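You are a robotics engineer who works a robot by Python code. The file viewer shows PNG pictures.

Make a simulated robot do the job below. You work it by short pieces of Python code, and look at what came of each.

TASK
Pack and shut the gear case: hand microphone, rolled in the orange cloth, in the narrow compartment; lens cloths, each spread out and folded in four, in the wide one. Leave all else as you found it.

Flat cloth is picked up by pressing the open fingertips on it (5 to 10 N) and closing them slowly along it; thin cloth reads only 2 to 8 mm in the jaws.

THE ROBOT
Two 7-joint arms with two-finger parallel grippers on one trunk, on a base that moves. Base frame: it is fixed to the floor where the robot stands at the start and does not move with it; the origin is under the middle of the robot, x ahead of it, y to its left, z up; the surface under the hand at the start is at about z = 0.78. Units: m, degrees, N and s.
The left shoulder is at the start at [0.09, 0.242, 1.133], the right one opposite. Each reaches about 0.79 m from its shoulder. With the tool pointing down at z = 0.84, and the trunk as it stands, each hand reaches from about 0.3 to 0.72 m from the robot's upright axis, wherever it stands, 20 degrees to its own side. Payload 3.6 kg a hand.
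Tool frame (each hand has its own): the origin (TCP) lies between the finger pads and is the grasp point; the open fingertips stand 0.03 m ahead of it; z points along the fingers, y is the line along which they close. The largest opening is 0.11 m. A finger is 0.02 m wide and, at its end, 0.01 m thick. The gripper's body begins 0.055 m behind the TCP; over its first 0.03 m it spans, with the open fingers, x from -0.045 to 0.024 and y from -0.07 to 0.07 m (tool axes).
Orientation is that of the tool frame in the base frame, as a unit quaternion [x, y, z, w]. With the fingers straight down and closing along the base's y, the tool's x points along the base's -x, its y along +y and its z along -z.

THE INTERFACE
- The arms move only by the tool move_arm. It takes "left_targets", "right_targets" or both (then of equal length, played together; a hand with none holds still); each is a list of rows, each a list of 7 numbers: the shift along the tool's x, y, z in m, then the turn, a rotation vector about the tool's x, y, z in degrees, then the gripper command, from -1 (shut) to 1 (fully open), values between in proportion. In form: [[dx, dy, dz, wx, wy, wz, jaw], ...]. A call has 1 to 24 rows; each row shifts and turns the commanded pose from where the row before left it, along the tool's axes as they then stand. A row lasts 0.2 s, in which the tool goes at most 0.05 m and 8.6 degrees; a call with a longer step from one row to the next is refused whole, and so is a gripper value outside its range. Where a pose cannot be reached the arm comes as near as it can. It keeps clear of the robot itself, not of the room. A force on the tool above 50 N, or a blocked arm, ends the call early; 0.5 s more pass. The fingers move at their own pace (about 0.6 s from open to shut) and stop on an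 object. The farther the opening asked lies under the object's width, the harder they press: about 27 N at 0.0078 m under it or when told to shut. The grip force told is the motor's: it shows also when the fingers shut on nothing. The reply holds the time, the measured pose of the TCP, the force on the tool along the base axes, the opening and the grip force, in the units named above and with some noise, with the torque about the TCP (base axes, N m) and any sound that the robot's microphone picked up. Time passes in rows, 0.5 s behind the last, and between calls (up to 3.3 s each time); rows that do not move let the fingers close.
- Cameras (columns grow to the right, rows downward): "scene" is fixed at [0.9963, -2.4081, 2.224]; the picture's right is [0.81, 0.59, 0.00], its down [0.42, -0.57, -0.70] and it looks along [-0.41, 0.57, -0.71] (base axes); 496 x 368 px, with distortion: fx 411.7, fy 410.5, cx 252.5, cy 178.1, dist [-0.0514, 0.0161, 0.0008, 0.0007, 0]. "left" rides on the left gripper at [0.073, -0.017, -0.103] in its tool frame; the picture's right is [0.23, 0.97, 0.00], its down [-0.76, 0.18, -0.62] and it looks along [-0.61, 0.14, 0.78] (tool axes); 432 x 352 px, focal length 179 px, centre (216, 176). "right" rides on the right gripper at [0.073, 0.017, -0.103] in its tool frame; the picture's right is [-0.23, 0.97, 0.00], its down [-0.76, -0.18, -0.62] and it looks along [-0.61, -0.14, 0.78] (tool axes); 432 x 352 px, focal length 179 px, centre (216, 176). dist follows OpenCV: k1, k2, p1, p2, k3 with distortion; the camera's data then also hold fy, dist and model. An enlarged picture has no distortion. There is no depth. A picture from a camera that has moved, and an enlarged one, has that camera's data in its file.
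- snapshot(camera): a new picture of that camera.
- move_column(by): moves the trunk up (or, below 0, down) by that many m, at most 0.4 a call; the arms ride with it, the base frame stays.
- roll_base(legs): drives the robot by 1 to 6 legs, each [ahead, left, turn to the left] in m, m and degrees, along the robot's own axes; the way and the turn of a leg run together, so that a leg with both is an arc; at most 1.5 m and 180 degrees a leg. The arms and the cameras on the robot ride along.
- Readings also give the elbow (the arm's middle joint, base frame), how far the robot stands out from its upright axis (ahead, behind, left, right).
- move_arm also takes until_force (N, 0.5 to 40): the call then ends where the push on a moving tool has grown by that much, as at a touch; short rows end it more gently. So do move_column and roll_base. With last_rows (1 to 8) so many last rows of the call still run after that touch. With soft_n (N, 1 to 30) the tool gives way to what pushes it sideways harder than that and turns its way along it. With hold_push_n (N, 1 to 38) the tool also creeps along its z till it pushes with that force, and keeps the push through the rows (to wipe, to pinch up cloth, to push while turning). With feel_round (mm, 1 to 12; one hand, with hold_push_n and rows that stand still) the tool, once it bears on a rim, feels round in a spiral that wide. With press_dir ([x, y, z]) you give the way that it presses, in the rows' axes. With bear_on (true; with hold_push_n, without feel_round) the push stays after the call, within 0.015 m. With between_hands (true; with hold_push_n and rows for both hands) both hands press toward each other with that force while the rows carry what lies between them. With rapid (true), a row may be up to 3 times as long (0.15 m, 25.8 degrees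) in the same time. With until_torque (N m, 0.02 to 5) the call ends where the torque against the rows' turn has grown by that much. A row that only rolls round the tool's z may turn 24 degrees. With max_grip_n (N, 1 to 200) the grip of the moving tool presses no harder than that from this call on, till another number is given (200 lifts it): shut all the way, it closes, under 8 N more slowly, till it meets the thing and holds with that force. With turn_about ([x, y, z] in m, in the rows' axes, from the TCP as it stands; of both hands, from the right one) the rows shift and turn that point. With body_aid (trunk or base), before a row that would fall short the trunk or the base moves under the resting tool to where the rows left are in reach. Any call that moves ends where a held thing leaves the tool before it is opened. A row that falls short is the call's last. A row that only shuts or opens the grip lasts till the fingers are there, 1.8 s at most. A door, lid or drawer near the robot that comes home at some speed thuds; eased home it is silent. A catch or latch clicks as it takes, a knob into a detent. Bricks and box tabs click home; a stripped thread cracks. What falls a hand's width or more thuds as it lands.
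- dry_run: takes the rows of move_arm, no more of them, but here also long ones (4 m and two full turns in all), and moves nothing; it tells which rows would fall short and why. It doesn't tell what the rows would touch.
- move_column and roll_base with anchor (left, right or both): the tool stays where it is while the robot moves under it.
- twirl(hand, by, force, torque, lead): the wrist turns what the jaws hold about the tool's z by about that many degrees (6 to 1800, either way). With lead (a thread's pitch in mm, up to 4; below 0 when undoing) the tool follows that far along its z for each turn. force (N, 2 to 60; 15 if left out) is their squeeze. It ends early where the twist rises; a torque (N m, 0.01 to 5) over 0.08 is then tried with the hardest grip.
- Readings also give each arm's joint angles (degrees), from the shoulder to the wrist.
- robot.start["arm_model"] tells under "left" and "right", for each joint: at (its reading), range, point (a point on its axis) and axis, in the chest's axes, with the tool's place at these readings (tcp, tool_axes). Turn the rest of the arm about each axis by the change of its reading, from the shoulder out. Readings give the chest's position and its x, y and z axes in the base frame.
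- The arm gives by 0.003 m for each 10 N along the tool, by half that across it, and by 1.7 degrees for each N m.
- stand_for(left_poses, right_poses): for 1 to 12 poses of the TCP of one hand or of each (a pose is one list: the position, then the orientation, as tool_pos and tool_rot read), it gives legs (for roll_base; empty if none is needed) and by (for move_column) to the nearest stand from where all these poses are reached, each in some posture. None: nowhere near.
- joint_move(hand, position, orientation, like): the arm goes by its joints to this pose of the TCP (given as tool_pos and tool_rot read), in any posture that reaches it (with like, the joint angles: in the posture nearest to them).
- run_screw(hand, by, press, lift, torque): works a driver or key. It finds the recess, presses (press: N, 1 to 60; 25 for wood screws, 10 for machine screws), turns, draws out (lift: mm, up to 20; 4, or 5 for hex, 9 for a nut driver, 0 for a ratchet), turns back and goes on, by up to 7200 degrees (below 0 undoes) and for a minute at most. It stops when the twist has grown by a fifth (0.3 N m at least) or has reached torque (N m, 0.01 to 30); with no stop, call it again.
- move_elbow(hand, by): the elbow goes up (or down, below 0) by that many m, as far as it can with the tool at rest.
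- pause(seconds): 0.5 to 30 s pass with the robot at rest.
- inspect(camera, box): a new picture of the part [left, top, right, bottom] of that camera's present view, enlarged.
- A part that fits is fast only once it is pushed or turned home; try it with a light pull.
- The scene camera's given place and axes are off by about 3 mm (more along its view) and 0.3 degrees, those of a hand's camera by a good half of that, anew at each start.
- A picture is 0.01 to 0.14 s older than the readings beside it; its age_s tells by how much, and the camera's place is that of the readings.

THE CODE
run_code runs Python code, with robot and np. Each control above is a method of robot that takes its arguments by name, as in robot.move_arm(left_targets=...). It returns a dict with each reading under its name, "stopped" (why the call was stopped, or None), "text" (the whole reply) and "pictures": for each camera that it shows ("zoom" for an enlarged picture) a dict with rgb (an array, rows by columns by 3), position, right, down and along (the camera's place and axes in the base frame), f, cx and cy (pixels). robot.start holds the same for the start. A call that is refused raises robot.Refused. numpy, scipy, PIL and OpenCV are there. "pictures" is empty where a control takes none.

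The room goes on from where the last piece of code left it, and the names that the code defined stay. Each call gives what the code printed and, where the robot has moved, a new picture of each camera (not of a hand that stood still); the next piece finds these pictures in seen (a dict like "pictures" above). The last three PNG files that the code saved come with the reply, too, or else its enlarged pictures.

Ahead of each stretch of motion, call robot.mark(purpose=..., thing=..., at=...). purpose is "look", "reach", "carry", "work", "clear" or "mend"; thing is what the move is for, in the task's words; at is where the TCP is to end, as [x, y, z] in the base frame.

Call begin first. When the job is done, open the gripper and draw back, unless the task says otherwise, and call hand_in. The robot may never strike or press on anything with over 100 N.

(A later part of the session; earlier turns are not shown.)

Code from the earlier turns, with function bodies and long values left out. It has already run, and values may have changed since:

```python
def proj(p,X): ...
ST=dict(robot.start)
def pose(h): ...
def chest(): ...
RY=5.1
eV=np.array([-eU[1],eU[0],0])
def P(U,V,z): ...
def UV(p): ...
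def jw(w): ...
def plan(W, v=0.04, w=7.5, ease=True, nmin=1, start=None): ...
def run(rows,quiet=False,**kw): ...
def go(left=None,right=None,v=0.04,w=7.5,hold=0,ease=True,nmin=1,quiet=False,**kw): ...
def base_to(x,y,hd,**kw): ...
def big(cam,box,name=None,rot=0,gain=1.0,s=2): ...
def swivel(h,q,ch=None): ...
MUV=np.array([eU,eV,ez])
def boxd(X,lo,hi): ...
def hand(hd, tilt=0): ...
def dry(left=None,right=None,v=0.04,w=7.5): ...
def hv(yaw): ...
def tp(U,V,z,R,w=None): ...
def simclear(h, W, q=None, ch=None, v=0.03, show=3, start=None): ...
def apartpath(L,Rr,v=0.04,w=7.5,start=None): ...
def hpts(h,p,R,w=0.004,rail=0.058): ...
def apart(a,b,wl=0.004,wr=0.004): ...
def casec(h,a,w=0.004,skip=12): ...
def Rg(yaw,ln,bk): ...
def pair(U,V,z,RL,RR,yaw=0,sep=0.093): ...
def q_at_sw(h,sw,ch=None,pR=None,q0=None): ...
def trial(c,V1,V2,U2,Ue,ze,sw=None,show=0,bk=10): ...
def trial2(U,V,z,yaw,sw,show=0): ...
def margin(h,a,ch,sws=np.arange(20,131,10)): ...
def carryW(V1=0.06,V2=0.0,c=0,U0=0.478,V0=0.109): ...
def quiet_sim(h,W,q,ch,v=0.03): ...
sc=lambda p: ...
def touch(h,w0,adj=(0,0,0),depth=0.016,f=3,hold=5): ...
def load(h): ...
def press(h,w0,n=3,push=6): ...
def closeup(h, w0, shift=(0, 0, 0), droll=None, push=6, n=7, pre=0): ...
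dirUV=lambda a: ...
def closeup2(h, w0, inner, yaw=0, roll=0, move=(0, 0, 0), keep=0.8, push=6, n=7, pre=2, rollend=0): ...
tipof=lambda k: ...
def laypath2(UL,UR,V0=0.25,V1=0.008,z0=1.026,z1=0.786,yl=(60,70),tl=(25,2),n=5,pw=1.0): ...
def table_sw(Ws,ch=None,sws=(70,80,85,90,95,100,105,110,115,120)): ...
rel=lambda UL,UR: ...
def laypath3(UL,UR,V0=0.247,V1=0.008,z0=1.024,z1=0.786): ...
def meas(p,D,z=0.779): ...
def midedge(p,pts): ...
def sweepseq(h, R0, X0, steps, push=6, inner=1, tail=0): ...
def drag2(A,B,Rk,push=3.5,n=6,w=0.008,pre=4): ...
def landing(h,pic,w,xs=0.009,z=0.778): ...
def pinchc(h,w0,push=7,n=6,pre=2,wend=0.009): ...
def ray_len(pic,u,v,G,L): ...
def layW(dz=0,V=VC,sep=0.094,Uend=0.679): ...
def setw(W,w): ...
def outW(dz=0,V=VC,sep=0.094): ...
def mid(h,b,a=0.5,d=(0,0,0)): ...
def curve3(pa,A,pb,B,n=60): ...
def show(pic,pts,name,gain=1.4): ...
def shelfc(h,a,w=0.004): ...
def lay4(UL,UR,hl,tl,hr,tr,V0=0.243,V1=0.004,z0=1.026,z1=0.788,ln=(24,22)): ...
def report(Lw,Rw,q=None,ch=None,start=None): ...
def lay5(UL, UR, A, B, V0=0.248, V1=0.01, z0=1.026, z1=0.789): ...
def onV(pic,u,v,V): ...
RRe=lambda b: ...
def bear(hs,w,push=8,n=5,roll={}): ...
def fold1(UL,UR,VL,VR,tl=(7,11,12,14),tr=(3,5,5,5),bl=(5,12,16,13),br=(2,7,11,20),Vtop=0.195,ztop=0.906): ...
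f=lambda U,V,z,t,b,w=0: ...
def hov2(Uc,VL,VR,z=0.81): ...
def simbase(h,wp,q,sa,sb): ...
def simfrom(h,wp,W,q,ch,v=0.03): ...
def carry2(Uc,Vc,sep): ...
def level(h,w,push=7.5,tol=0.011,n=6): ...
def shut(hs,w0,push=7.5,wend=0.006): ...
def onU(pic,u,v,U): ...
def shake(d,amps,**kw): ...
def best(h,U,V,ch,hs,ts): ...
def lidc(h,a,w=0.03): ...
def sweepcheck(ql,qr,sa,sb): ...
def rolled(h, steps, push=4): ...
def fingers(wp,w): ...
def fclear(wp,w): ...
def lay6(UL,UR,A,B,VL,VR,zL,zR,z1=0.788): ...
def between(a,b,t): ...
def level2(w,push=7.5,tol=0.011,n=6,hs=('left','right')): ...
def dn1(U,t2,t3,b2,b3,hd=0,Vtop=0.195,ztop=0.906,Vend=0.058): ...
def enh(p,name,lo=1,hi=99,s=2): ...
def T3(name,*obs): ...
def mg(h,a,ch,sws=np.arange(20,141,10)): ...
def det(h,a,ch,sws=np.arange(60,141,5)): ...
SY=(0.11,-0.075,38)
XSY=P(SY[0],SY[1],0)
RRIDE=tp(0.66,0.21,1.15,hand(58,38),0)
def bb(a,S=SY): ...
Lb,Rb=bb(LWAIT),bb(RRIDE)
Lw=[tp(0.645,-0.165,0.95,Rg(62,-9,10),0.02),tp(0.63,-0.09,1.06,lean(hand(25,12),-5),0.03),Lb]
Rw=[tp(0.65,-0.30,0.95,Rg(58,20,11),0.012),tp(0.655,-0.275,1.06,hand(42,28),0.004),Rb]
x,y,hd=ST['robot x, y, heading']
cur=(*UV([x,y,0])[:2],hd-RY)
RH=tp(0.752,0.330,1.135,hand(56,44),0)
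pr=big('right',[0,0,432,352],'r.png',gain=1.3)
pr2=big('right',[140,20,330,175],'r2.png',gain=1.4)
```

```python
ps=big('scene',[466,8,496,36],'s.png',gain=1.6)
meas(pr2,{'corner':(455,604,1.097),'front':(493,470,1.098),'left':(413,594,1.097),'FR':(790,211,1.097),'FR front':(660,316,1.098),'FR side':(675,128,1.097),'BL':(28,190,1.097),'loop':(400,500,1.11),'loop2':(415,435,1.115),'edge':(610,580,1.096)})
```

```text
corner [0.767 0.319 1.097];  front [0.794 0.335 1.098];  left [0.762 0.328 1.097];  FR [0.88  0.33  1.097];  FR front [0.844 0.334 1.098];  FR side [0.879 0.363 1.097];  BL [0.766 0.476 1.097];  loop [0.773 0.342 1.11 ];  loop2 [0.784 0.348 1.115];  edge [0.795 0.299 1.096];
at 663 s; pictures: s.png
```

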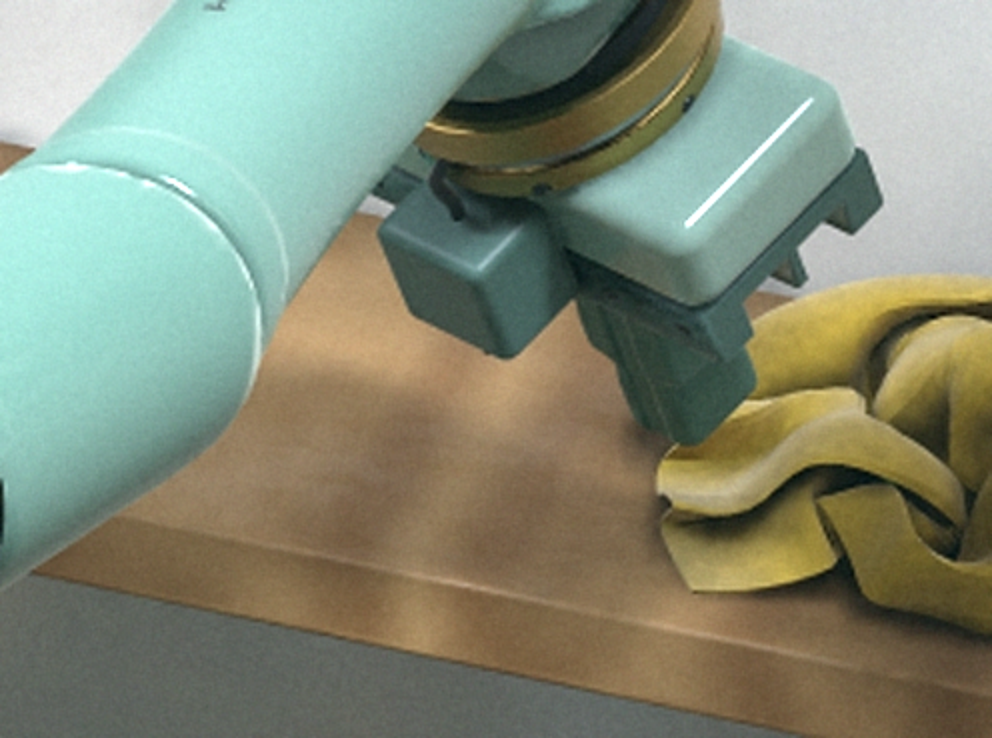

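```python
def ctp(U,V,z,R,w=0,xs=-0.008):
    # pose whose lower fingertip edge is at (U,V,z)
    return (P(U,V,z)-R.apply([xs,0,0.03]),R,-1 if w==0 else jw(w))
ch=chest()
for hd,t in ((66,46),(70,48),(62,44)): print('start',hd,t,det('right',ctp(0.771,0.332,1.097,hand(hd,t)),ch,np.arange(30,141,10)))
for hd,t in ((40,40),(45,40),(50,44),(45,32),(50,36)):
    e=ctp(0.556,0.338,1.097,hand(hd,t));print('end',hd,t,det('right',e,ch,np.arange(30,141,10)),[(U,V,z,float(round(apart(tp(U,V,z,hand(5,12)),e,0.03,0.004),3))) for U,V,z in((0.525,0.386,1.15),(0.55,0.41,1.17),(0.57,0.415,1.18),(0.54,0.41,1.20))])
for U,V,z in((0.55,0.41,1.17),(0.57,0.415,1.18),(0.54,0.41,1.20)): print(U,V,z,quiet_sim('left',[tp(U,V,z,hand(5,12))],None,None)[0],hpts('left',*tp(U,V,z,hand(5,12))[:2],0.036,0.07).dot(eV).max().round(3))
```

```text
start 66 46 (25, 130, 4, 25, 128)
start 70 48 (26, 120, 4, 26, 131)
start 62 44 (23, 130, 4, 23, 126)
end 40 40 (23, 140, 5, 23, 130) [(0.525, 0.386, 1.15, 0.008), (0.55, 0.41, 1.17, 0.014), (0.57, 0.415, 1.18, 0.018), (0.54, 0.41, 1.2, 0.028)]
end 45 40 (27, 140, 5, 27, 133) [(0.525, 0.386, 1.15, 0.009), (0.55, 0.41, 1.17, 0.014), (0.57, 0.415, 1.18, 0.018), (0.54, 0.41, 1.2, 0.029)]
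end 50 44 (25, 140, 5, 25, 129) [(0.525, 0.386, 1.15, 0.01), (0.55, 0.41, 1.17, 0.022), (0.57, 0.415, 1.18, 0.026), (0.54, 0.41, 1.2, 0.035)]
end 45 32 (25, 140, 2, 25, 145) [(0.525, 0.386, 1.15, 0.005), (0.55, 0.41, 1.17, 0.012), (0.57, 0.415, 1.18, 0.011), (0.54, 0.41, 1.2, 0.014)]
end 50 36 (28, 140, 2, 28, 141) [(0.525, 0.386, 1.15, 0.006), (0.55, 0.41, 1.17, 0.006), (0.57, 0.415, 1.18, 0.012), (0.54, 0.41, 1.2, 0.022)]
0.55 0.41 1.17 left min clearance 33 mm max err 0.000 end swivel 88 0.48
0.57 0.415 1.18 left min clearance 30 mm max err 0.006 end swivel -98 0.485
0.54 0.41 1.2 left min clearance 33 mm max err 0.000 end swivel 97 0.48
at 663 s; pictures: none, as the robot has not moved
```

```python
for hd,t in ((80,50),(80,55),(85,55),(76,50)): print('start',hd,t,det('right',ctp(0.771,0.332,1.097,hand(hd,t)),ch,np.arange(30,141,10)))
for hd,t in ((55,50),(55,55),(60,50),(60,55),(50,55)):
    e=ctp(0.556,0.338,1.097,hand(hd,t));print('end',hd,t,det('right',e,ch,np.arange(30,141,10)),'shelf',round(boxd(hpts('right',e[0],e[1])[12:]@MUV.T,[0.30,0.295,1.075],[0.93,0.51,1.098]).min(),3),[(U,V,z,float(round(apart(tp(U,V,z,hand(5,12)),e,0.03,0.004),3))) for U,V,z in((0.525,0.386,1.15),(0.55,0.405,1.17),(0.555,0.40,1.19),(0.54,0.40,1.20))])
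```

```text
start 80 50 (21, 130, 3, 21, 137)
start 80 55 (28, 120, 4, 28, 141)
start 85 55 (23, 50, 4, 23, 143)
start 76 50 (25, 120, 4, 25, 135)
end 55 50 (21, 140, 5, 21, 124) shelf 0.025 [(0.525, 0.386, 1.15, 0.02), (0.55, 0.405, 1.17, 0.029), (0.555, 0.4, 1.19, 0.031), (0.54, 0.4, 1.2, 0.04)]
end 55 55 (13, 140, 5, 13, 118) shelf 0.017 [(0.525, 0.386, 1.15, 0.026), (0.55, 0.405, 1.17, 0.041), (0.555, 0.4, 1.19, 0.039), (0.54, 0.4, 1.2, 0.048)]
end 60 50 (25, 140, 5, 25, 129) shelf 0.026 [(0.525, 0.386, 1.15, 0.021), (0.55, 0.405, 1.17, 0.03), (0.555, 0.4, 1.19, 0.032), (0.54, 0.4, 1.2, 0.041)]
end 60 55 (17, 140, 5, 17, 123) shelf 0.019 [(0.525, 0.386, 1.15, 0.028), (0.55, 0.405, 1.17, 0.042), (0.555, 0.4, 1.19, 0.042), (0.54, 0.4, 1.2, 0.05)]
end 50 55 (10, 140, 5, 10, 112) shelf 0.017 [(0.525, 0.386, 1.15, 0.025), (0.55, 0.405, 1.17, 0.038), (0.555, 0.4, 1.19, 0.037), (0.54, 0.4, 1.2, 0.046)]
at 663 s; pictures: none, as the robot has not moved
```

```python
LW2=tp(0.545,0.40,1.185,hand(5,12),0.036)
B_=[ctp(0.765,0.324,1.115,hand(73,50)),ctp(0.7715,0.3315,1.103,hand(80,52))]
A_=[mid('left',LW2,0.7),LW2]
print(quiet_sim('left',A_,None,None)[0],quiet_sim('right',B_,None,None),dry(A_,B_))
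robot.mark(purpose='reach',thing='near corner of the yellow lens cloth',at=[float(v) for v in B_[-1][0]])
r=go(A_,B_,v=0.02,hold=2)
pr2=big('right',[140,60,300,190],'r2.png',gain=1.4); ps=big('scene',[466,8,496,36],'s.png',gain=1.6)
p,R=pose('right')
for y in(-0.008,0.008):
    X=p+R.apply([-0.008,y,0.03]);print(np.round(UV(X),4),np.round(proj(pr2,P(*UV(X)[:2],1.097))*2),np.round(proj(ps,P(*UV(X)[:2],1.097))*2))
```

```text
left min clearance 43 mm max err 0.000 end swivel 95 ('right min clearance 142 mm max err 0.000 end swivel 83', array([ 107.8059,   18.6761,  -77.2759,   48.6716, -100.6562,   63.6281,  -31.7496])) True
  left tip [0.5449 0.3993 1.1849] F [0.1, -0.3, 0.0] w 0.0358 g 0.1 q [ 120    6  -60   40  136 -147 -118] elb [0.258 0.356 1.244] clr 0.043
  right tip [0.7725 0.3358 1.1097] F [0.0, 0.0, 0.1] w 0.0 g 21.6 q [ 108   19  -77   50 -101   63  -31] elb [ 0.612 -0.085  1.172] 
[0.7638 0.3325 1.1033] [380. 535.] [698. 555.]
[0.7795 0.3296 1.1034] [473. 517.] [766. 574.]
at 664 s; pictures: scene, right, left, r2.png, s.png
```

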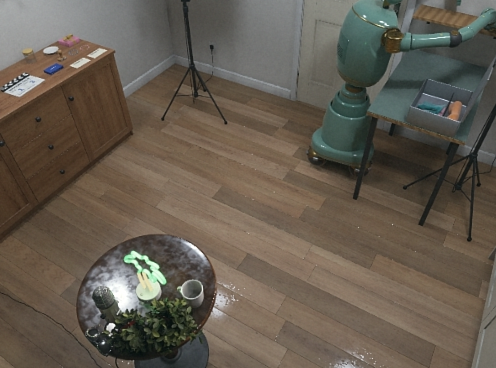

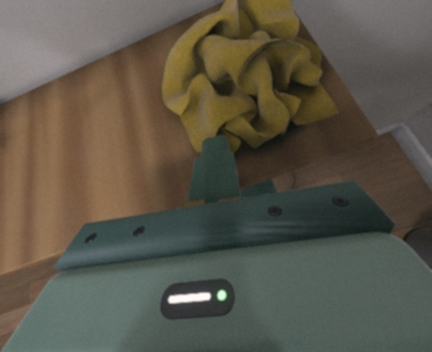

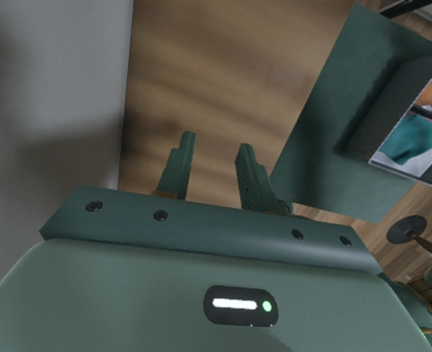

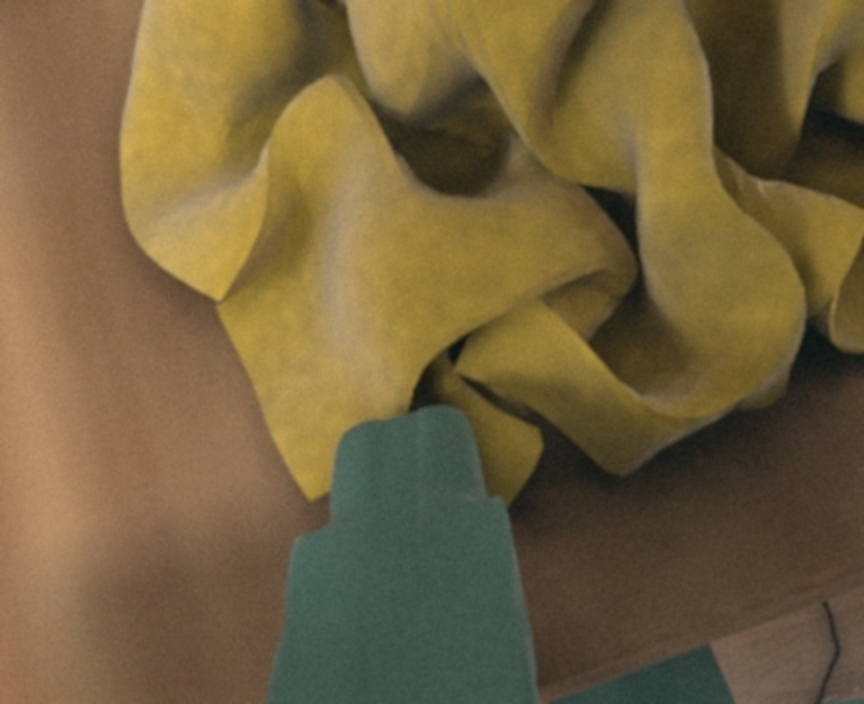

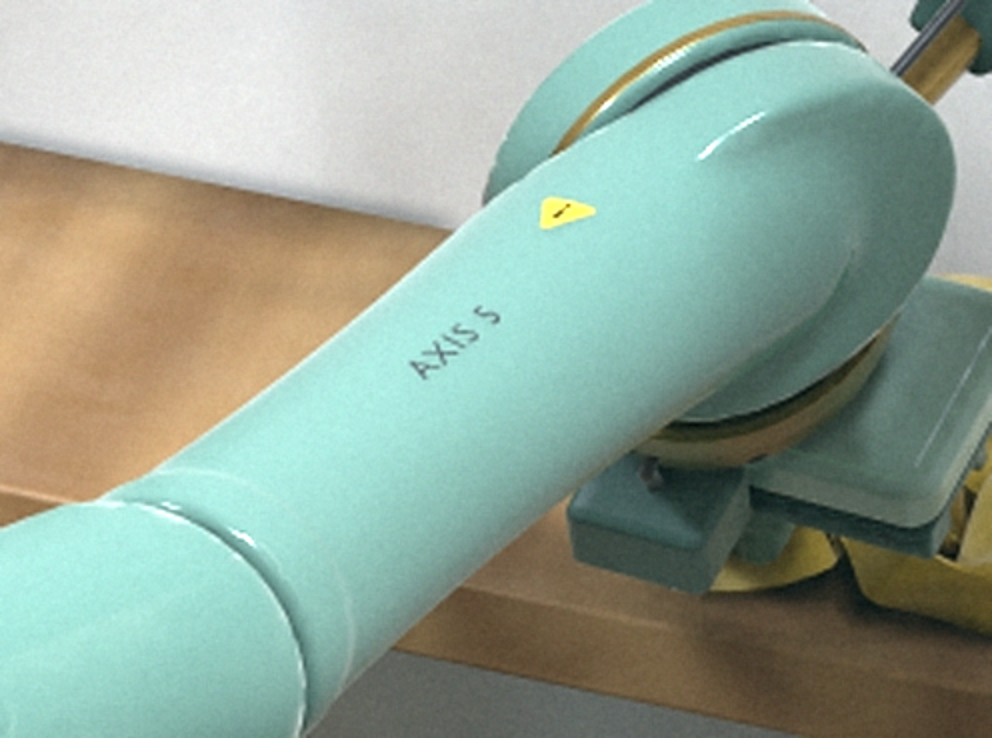

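```python
def dragc(h,W,push=4,pre=5,n=10):
    # W: list of contact poses; the rows keep the present height and the press does the rest
    p,R=pose(h);z=(p+R.apply([-0.008,0,0.03]))[2]
    W=[ctp(U,V,z,Rk) for U,V,Rk in W]
    rows,_=plan({h:W},0.05,nmin=n)
    rows[h]=[[0,0,0,0,0,0,-1] for _ in range(pre)]+rows[h]
    return run(rows,hold_push_n=push,press_dir=[float(x) for x in R.inv().apply([0,0,-1])])
robot.mark(purpose='work',thing='drag the yellow lens cloth nearer',at=[float(v) for v in ctp(0.69,0.333,1.097,hand(66,52))[0]])
r=dragc('right',[(0.69,0.333,hand(66,52))],n=10)
pr=big('right',[0,0,432,352],'r.png',gain=1.3);pr2=big('right',[150,40,370,215],'r2.png',gain=1.4); pl=big('left',[0,0,432,352],'l.png',gain=1.3)
```

```text
right tip [0.6932 0.337  1.1052] F [1.0, -0.3, 3.4] w 0.0 g 21.5 q [ 112   24  -86   80 -128   64   19] elb [ 0.618 -0.107  1.188]
at 668 s; pictures: scene, right, r.png, r2.png, l.png
```

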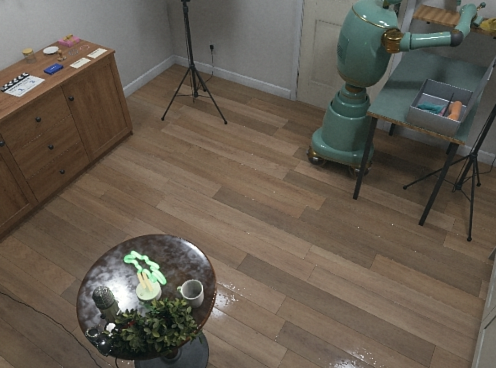

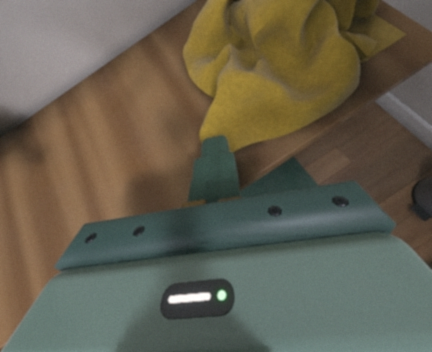

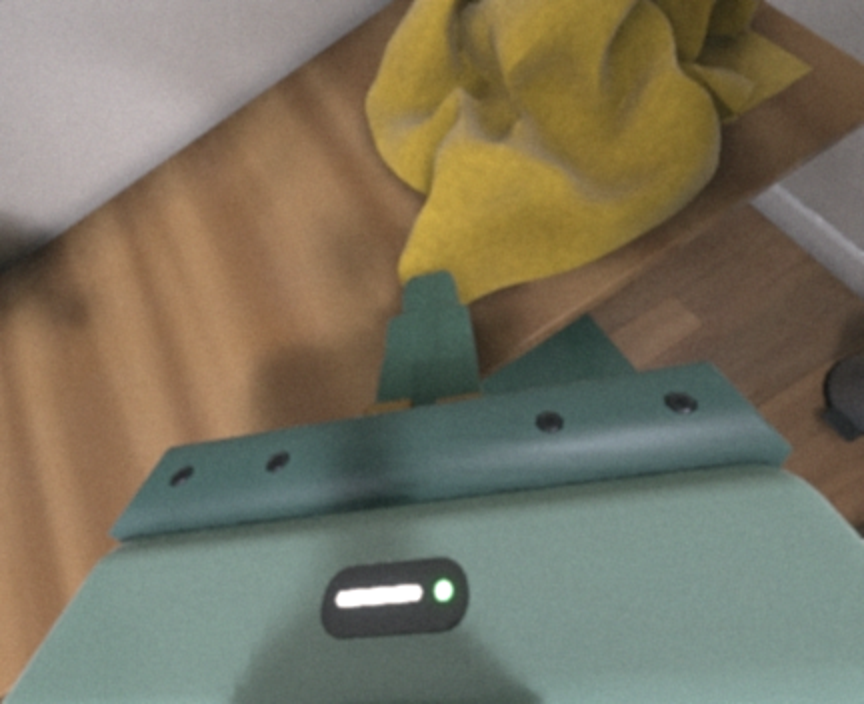

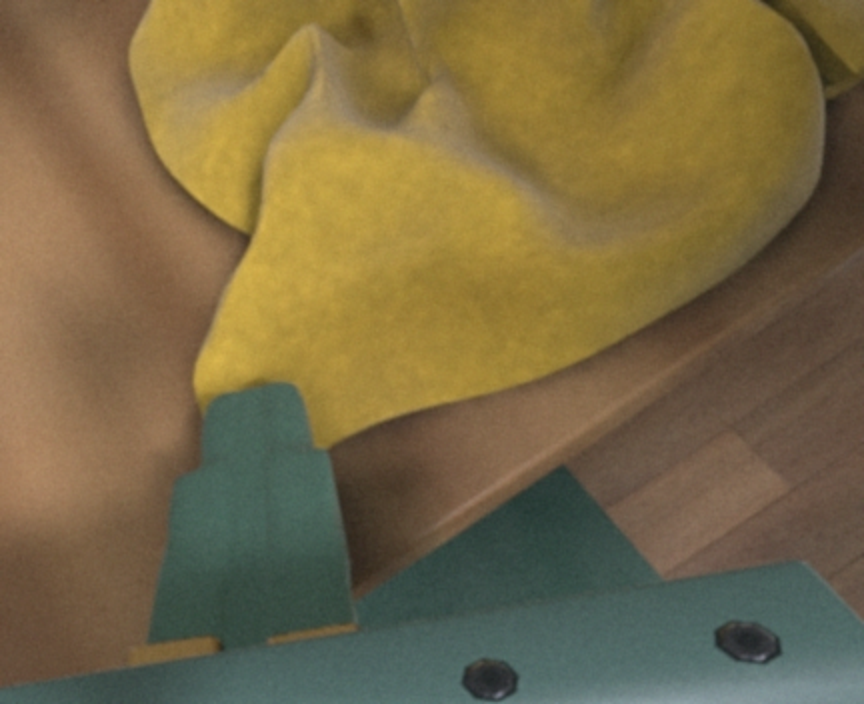

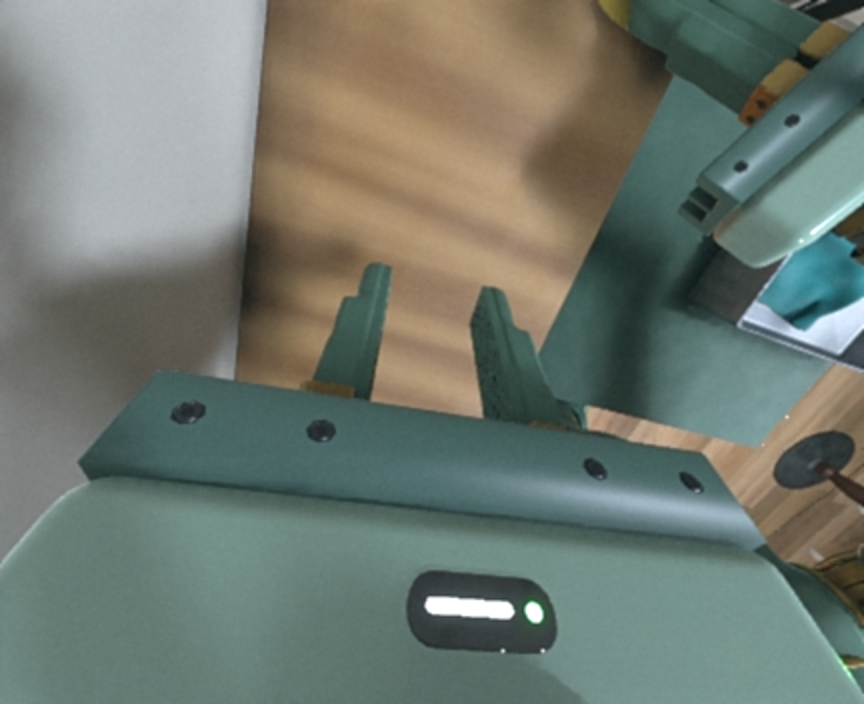

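```python
e=ctp(0.553,0.340,1.098,hand(55,52));print(round(apart(pose('left'),e,0.036,0.004),3),quiet_sim('right',[e],None,None),dry(None,[e]))
robot.mark(purpose='work',thing='drag the yellow lens cloth nearer',at=[float(v) for v in e[0]])
r=dragc('right',[(0.553,0.340,hand(55,52))],pre=1,n=15)
pr=big('right',[0,0,432,352],'r.png',gain=1.3); pl=big('left',[0,0,432,352],'l.png',gain=1.3); ps=big('scene',[436,0,496,45],'s.png',gain=1.5)
```

```text
0.03 ('right min clearance 122 mm max err 0.000 end swivel 130', array([ 119.9988,   12.2228,  -92.0072,   96.0991, -145.8619,   85.0651,   50.2519])) True
  right tip [0.5553 0.3436 1.1056] F [1.4, 0.0, 4.0] w 0.0 g 21.5 q [ 120   12  -91   96 -146   85   50] elb [ 0.583 -0.059  1.23 ]
at 672 s; pictures: scene, right, r.png, l.png, s.png
```

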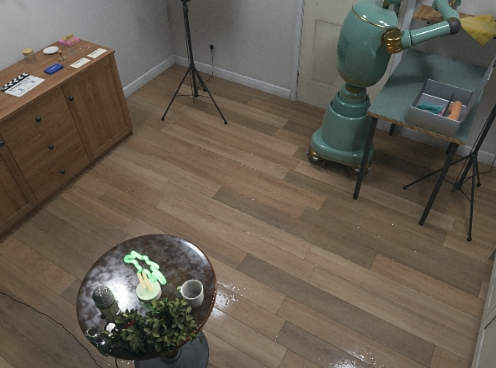

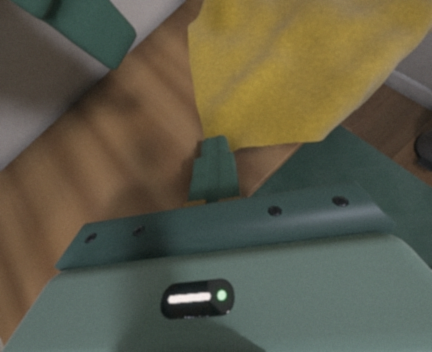

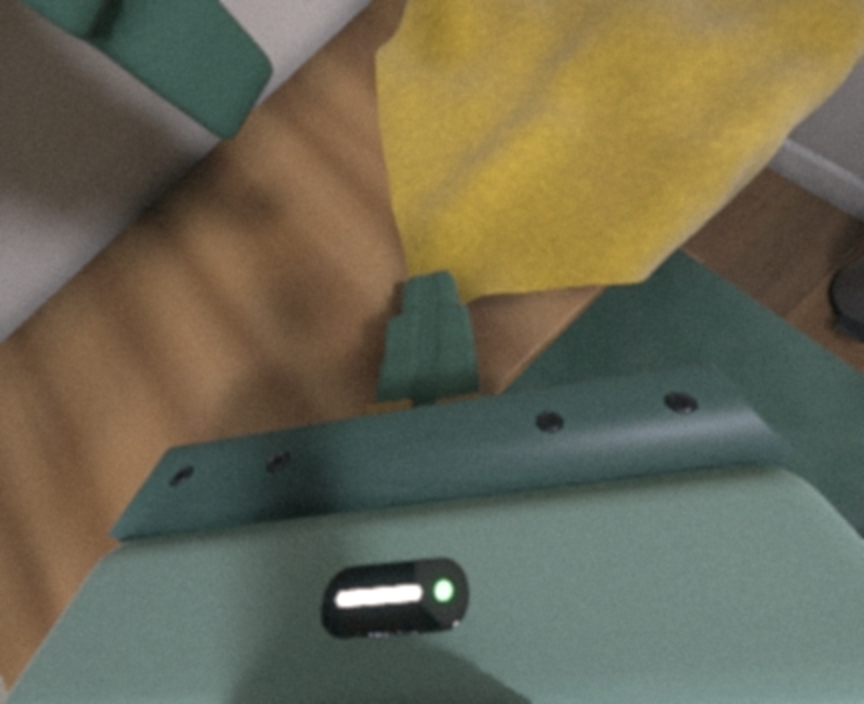

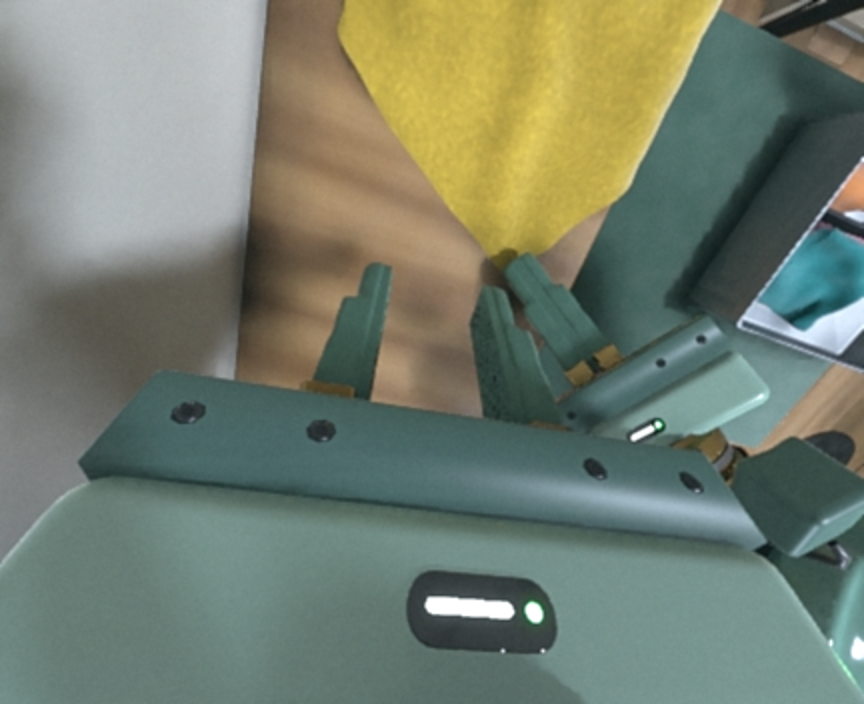

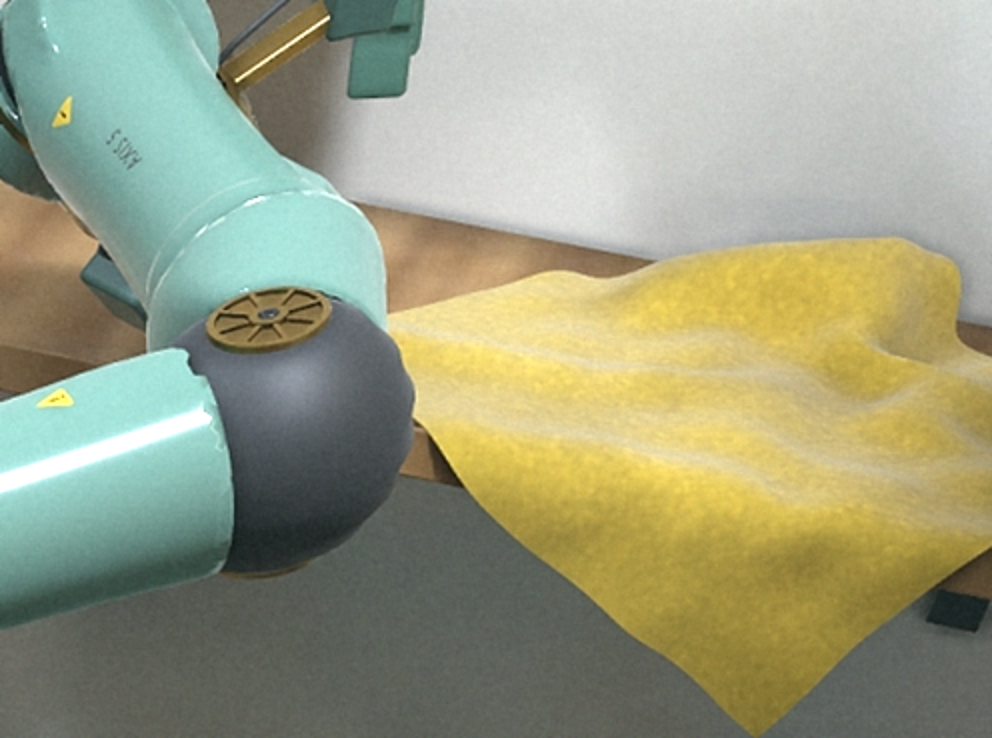

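```python
ps_old=ps
ps=big('scene',[436,0,496,52],'s.png',gain=1.4); pl2=big('left',[200,70,330,180],'l2.png',gain=1.2)
meas(pl,{'leftedge1':(490,262,1.097),'leftedge2':(420,165,1.097),'leftedge3':(340,35,1.10),'front1':(550,250,1.097),'front2':(608,207,1.097)})
meas(pr,{'leftedge1':(407,272,1.097),'leftedge2':(385,160,1.097),'front1':(470,303,1.097),'front2':(600,287,1.097)})
for V in(0.26,0.28,0.30): print(V,np.round(onV(ps_old,757,737,V),3))
meas(ps_old,{'cross L':(425,425,1.096),'cross R':(990,548,1.096)})
ch=chest()
for hd in (0,-15,-25,-35): print(hd,[det('left',tp(U,0.342,1.097,hand(hd,t)),ch) for U,t in((0.565,2),(0.572,3))])
```

```text
leftedge1 [0.55  0.357 1.097];  leftedge2 [0.59  0.417 1.097];  leftedge3 [0.632 0.472 1.1  ];  front1 [0.569 0.322 1.097];  front2 [0.604 0.299 1.097];
  leftedge1 [0.556 0.364 1.097];  leftedge2 [0.589 0.418 1.097];  front1 [0.565 0.332 1.097];  front2 [0.607 0.298 1.097];
0.26 [0.766 0.26  1.019]
0.28 [0.766 0.28  1.011]
0.3 [0.765 0.3   1.002]
  cross L [0.609 0.296 1.096];  cross R [0.816 0.29  1.096];
0 [(13, 105, 5, 13, 72), (13, 100, 4, 13, 66)]
-15 [(12, 105, 5, 12, 72), (12, 100, 4, 12, 66)]
-25 [(12, 100, 6, 12, 67), (11, 95, 4, 11, 62)]
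-35 [(12, 100, 6, 12, 67), (9, 100, 4, 9, 67)]
at 672 s; pictures: s.png, l2.png
```

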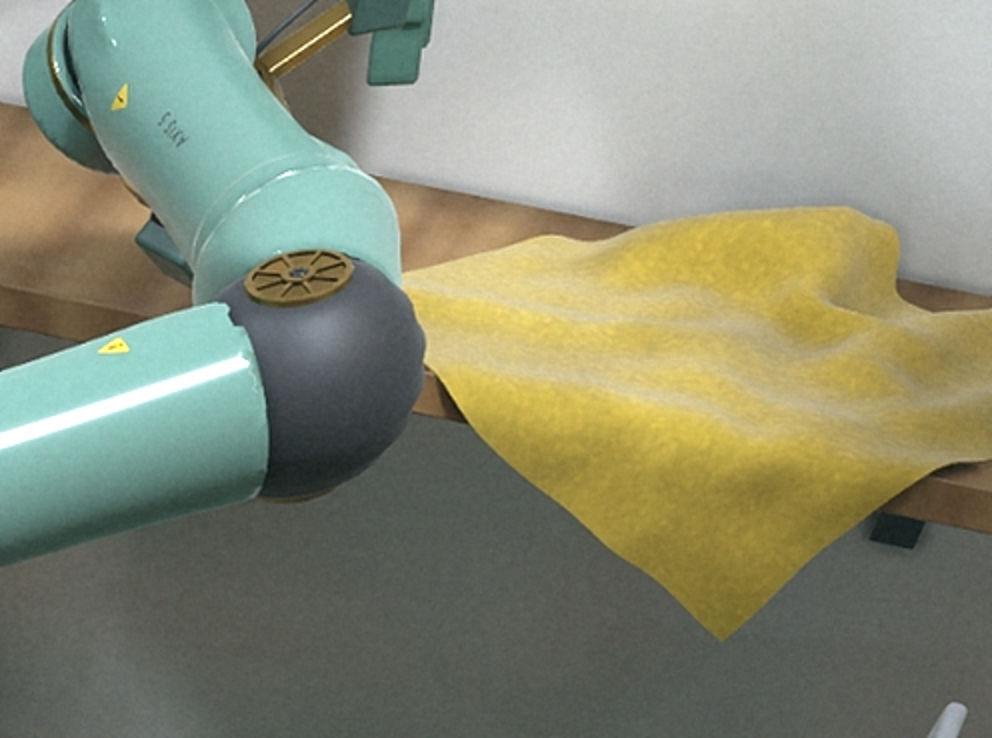

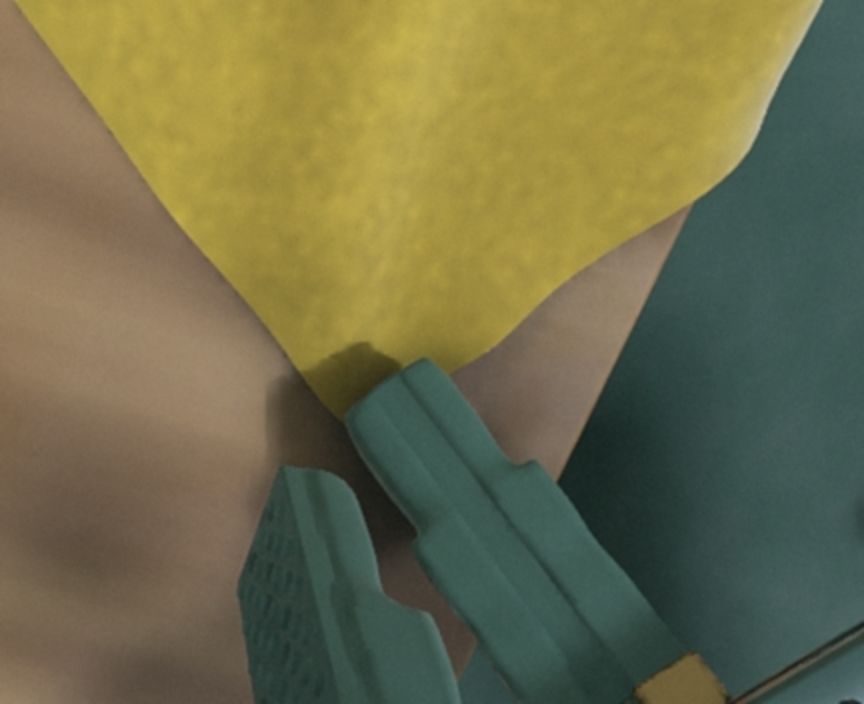

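```python
PL=(0.572,0.3545);RPL=hand(-20,2)
A_=[tp(0.545,0.40,1.185,hand(4,12),0.036),tp(0.55,0.392,1.172,hand(-2,10),0.035),tp(0.562,0.372,1.14,hand(-12,6),0.034),tp(*PL,1.112,RPL,0.034)]
B_=[ctp(0.565,0.328,1.118,hand(55,52)),ctp(0.64,0.30,1.128,hand(58,52)),ctp(0.715,0.30,1.126,hand(63,52)),ctp(0.764,0.308,1.116,hand(68,52))]
apartpath(A_,B_,v=0.025);simclear('left',A_,show=2);print(quiet_sim('right',B_,None,None),dry(A_,B_))
for hd,t in((68,52),(68,56),(75,56)): print(det('right',ctp(0.764,0.39,1.098,hand(hd,t)),chest(),np.arange(30,141,10)))
```

```text
apart [0.033 0.044 0.057 0.069 0.07  0.069 0.072 0.079 0.085 0.071 0.067]
   0 [0.54 0.4  1.21] err0.000 sw90 clr42 [ 122    6  -68   38  139 -141 -126] [0.26 0.35 1.25]
   2 [0.56 0.38 1.17] err0.000 sw100 clr59 [ 121    1  -76   32  143 -138 -142] [0.28 0.33 1.25]
   4 [0.57 0.35 1.14] err0.000 sw105 clr78 [ 120   -7  -79   23  143 -139 -153] [0.3  0.3  1.23]
left min clearance 42 mm max err 0.000 end swivel 105
('right min clearance 138 mm max err 0.000 end swivel 91', array([ 111.1189,   25.3581,  -82.502 ,   65.96  , -114.6619,   62.4058,   -2.9674])) True
(10, 60, 4, 10, 89)
(18, 140, 4, 18, 89)
(12, 140, 4, 12, 90)
at 672 s; pictures: scene
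```

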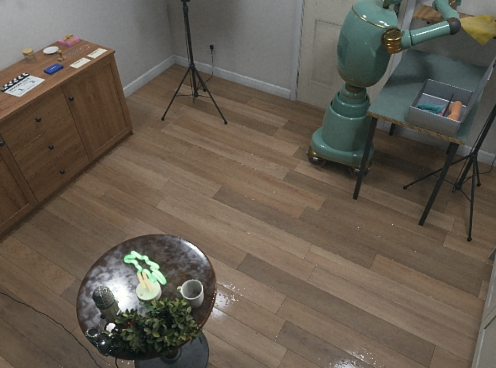

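```python
B_[-1]=ctp(0.764,0.308,1.116,hand(66,54))
robot.mark(purpose='reach',thing='corners of the yellow lens cloth',at=[float(v) for v in A_[-1][0]])
r=go(A_,B_,v=0.025,hold=1)
pr=big('right',[0,0,432,352],'r.png',gain=1.3); pl=big('left',[100,40,340,235],'l.png',gain=1.2); ps=big('scene',[436,0,496,52],'s.png',gain=1.4)
landing('left',pl,0.034,xs=0.0,z=1.097);landing('left',pl,0.034,xs=-0.009,z=1.097)
```

```text
left tip [0.5719 0.3553 1.1125] F [0.4, 0.1, 0.3] w 0.035 g 0.1 q [ 115   -8  -55   24  128 -150 -145] elb [0.304 0.298 1.221] clr 0.067
  right tip [0.7651 0.3127 1.1195] F [0.0, -0.3, -0.2] w 0.0 g 21.1 q [ 110   26  -82   70 -120   61    4] elb [ 0.624 -0.122  1.18 ] 
 lands [0.5791 0.3751] px [336. 336.] +5mm V [316. 338.]
 lands [0.5646 0.3356] px [497. 370.] +5mm V [478. 372.]
 lands [0.5707 0.3782] px [331. 368.] +5mm V [312. 370.]
 lands [0.5562 0.3387] px [487. 400.] +5mm V [468. 402.]
at 675 s; pictures: scene, right, left, r.png, l.png, s.png
```

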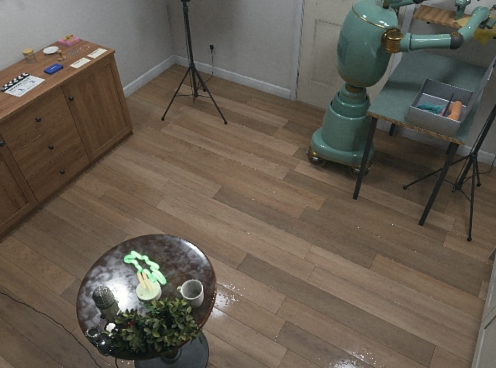

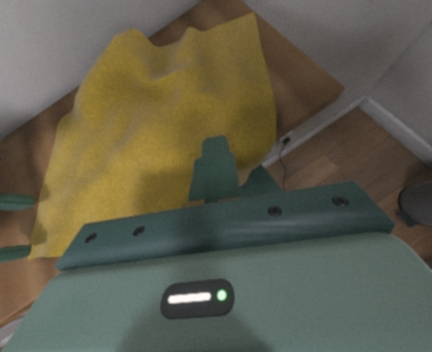

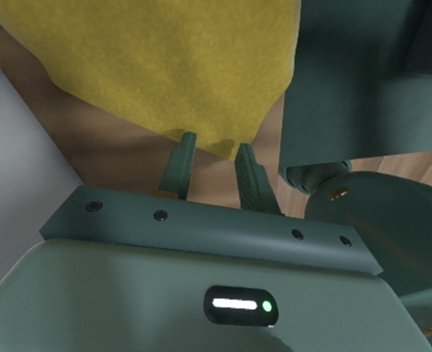

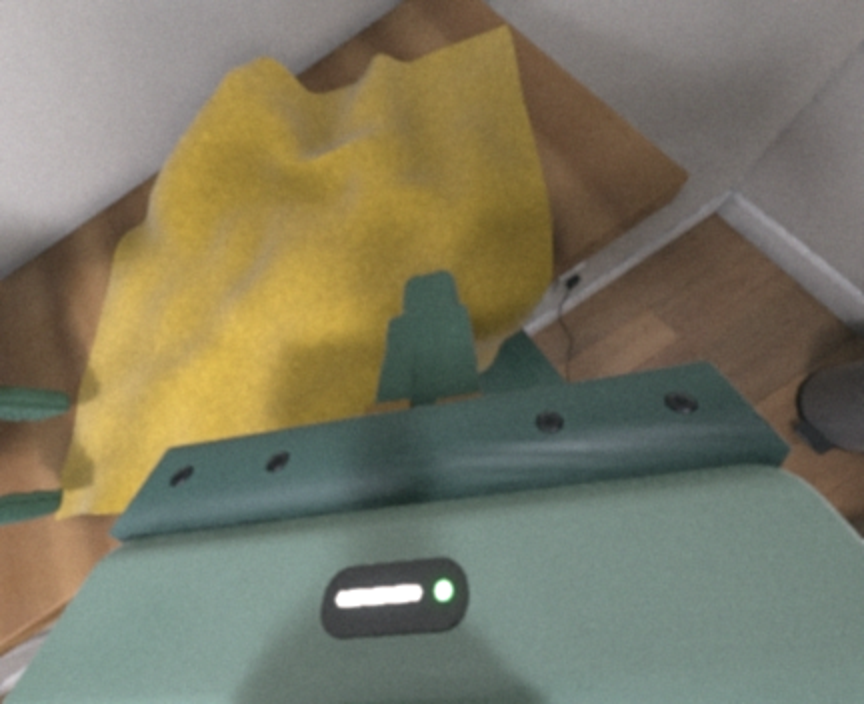

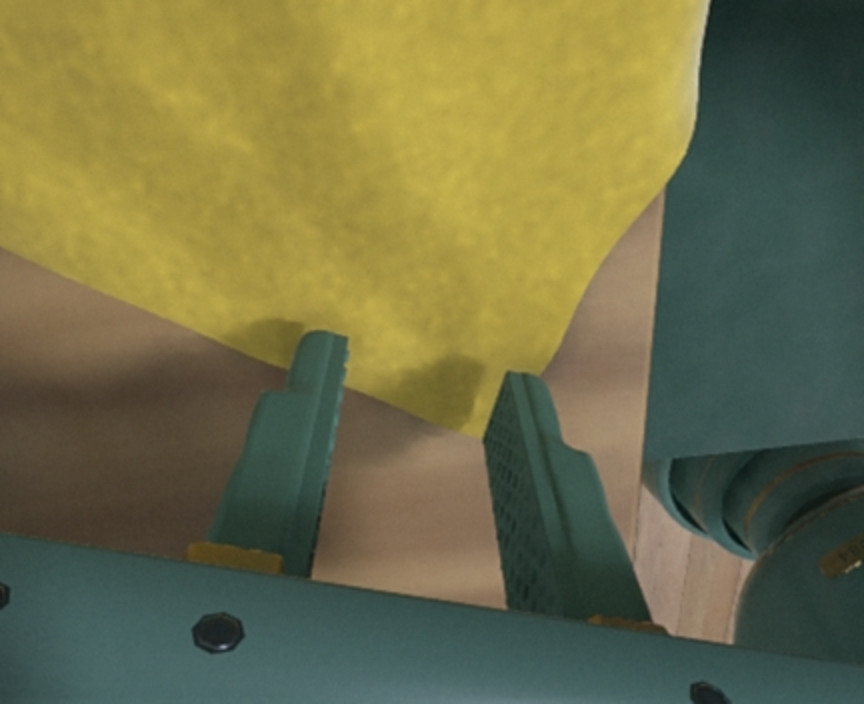

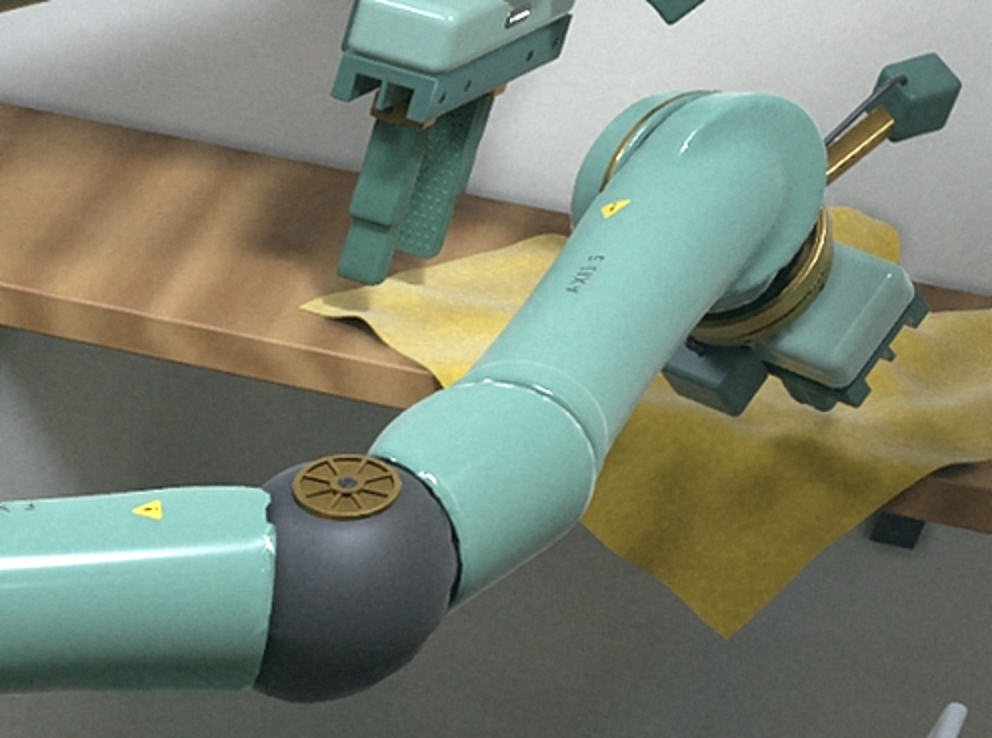

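```python
A_=[tp(0.571,0.353,1.104,RPL,0.035)]
robot.mark(purpose='reach',thing='near corner of the yellow lens cloth',at=[float(v) for v in A_[-1][0]])
r=go(A_,None,v=0.01,hold=2)
y=level('left',0.035)
pl=big('left',[130,70,310,215],'l.png',gain=1.2)
```

```text
left tip [0.5715 0.3528 1.1037] F [0.2, -0.1, -0.1] w 0.035 g 0.1 q [ 113   -7  -56   29  129 -151 -142] elb [0.303 0.307 1.211] clr 0.058
  F tool [ 1.7 -2.  -8.9] T [-0.18  -0.097 -0.026] load at tool y = 0.0267 (fingers at +-0.0214) tip [0.571  0.3524 1.0954]
  F tool [ 1.3 -1.  -7.1] T [-0.159 -0.092 -0.016] load at tool y = 0.0266 (fingers at +-0.0214) tip [0.5711 0.3526 1.0952]
  F tool [ 0.6 -0.8 -6.6] T [-0.107 -0.054 -0.014] load at tool y = 0.0198 (fingers at +-0.0215) tip [0.5711 0.3524 1.0951]
  F tool [-0.3 -1.3 -8.5] T [ 0.101 -0.089 -0.008] load at tool y = -0.0074 (fingers at +-0.0215) tip [0.5711 0.3522 1.0951]
at 679 s; pictures: scene, left, l.png
```

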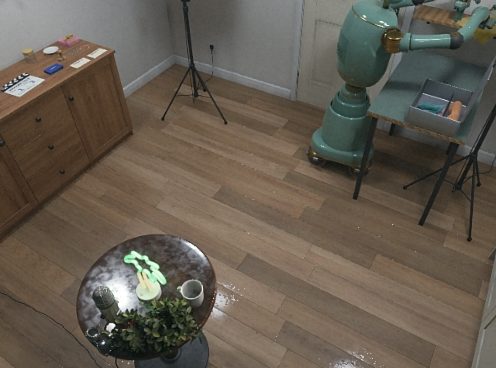

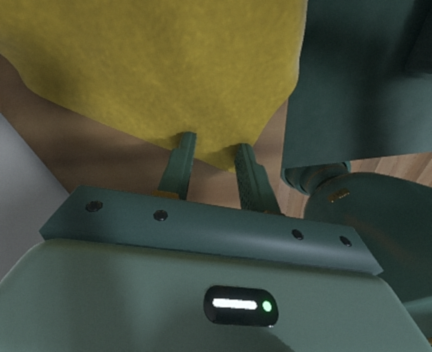

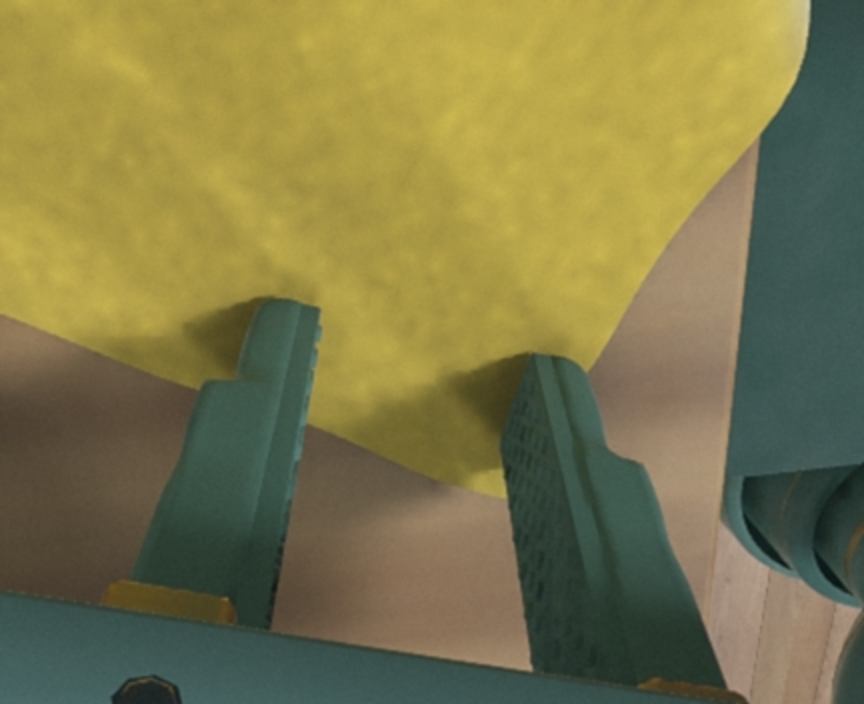

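```python
robot.mark(purpose='work',thing='pinch the near corner of the yellow lens cloth',at=[float(v) for v in pose('left')[0]])
r=shut(('left',),0.035)
pl=big('left',[130,70,310,215],'l.png',gain=1.2); pr=big('right',[0,0,432,352],'r.png',gain=1.3); ps=big('scene',[436,0,496,52],'s.png',gain=1.4)
```

```text
left tip [0.5713 0.3517 1.0952] F [0.4, 0.3, 7.7] w 0.0017 g 27.4 q [ 112   -6  -55   30  129 -150 -142] elb [0.302 0.312 1.204] clr 0.052
at 683 s; pictures: scene, left, l.png, r.png, s.png
```

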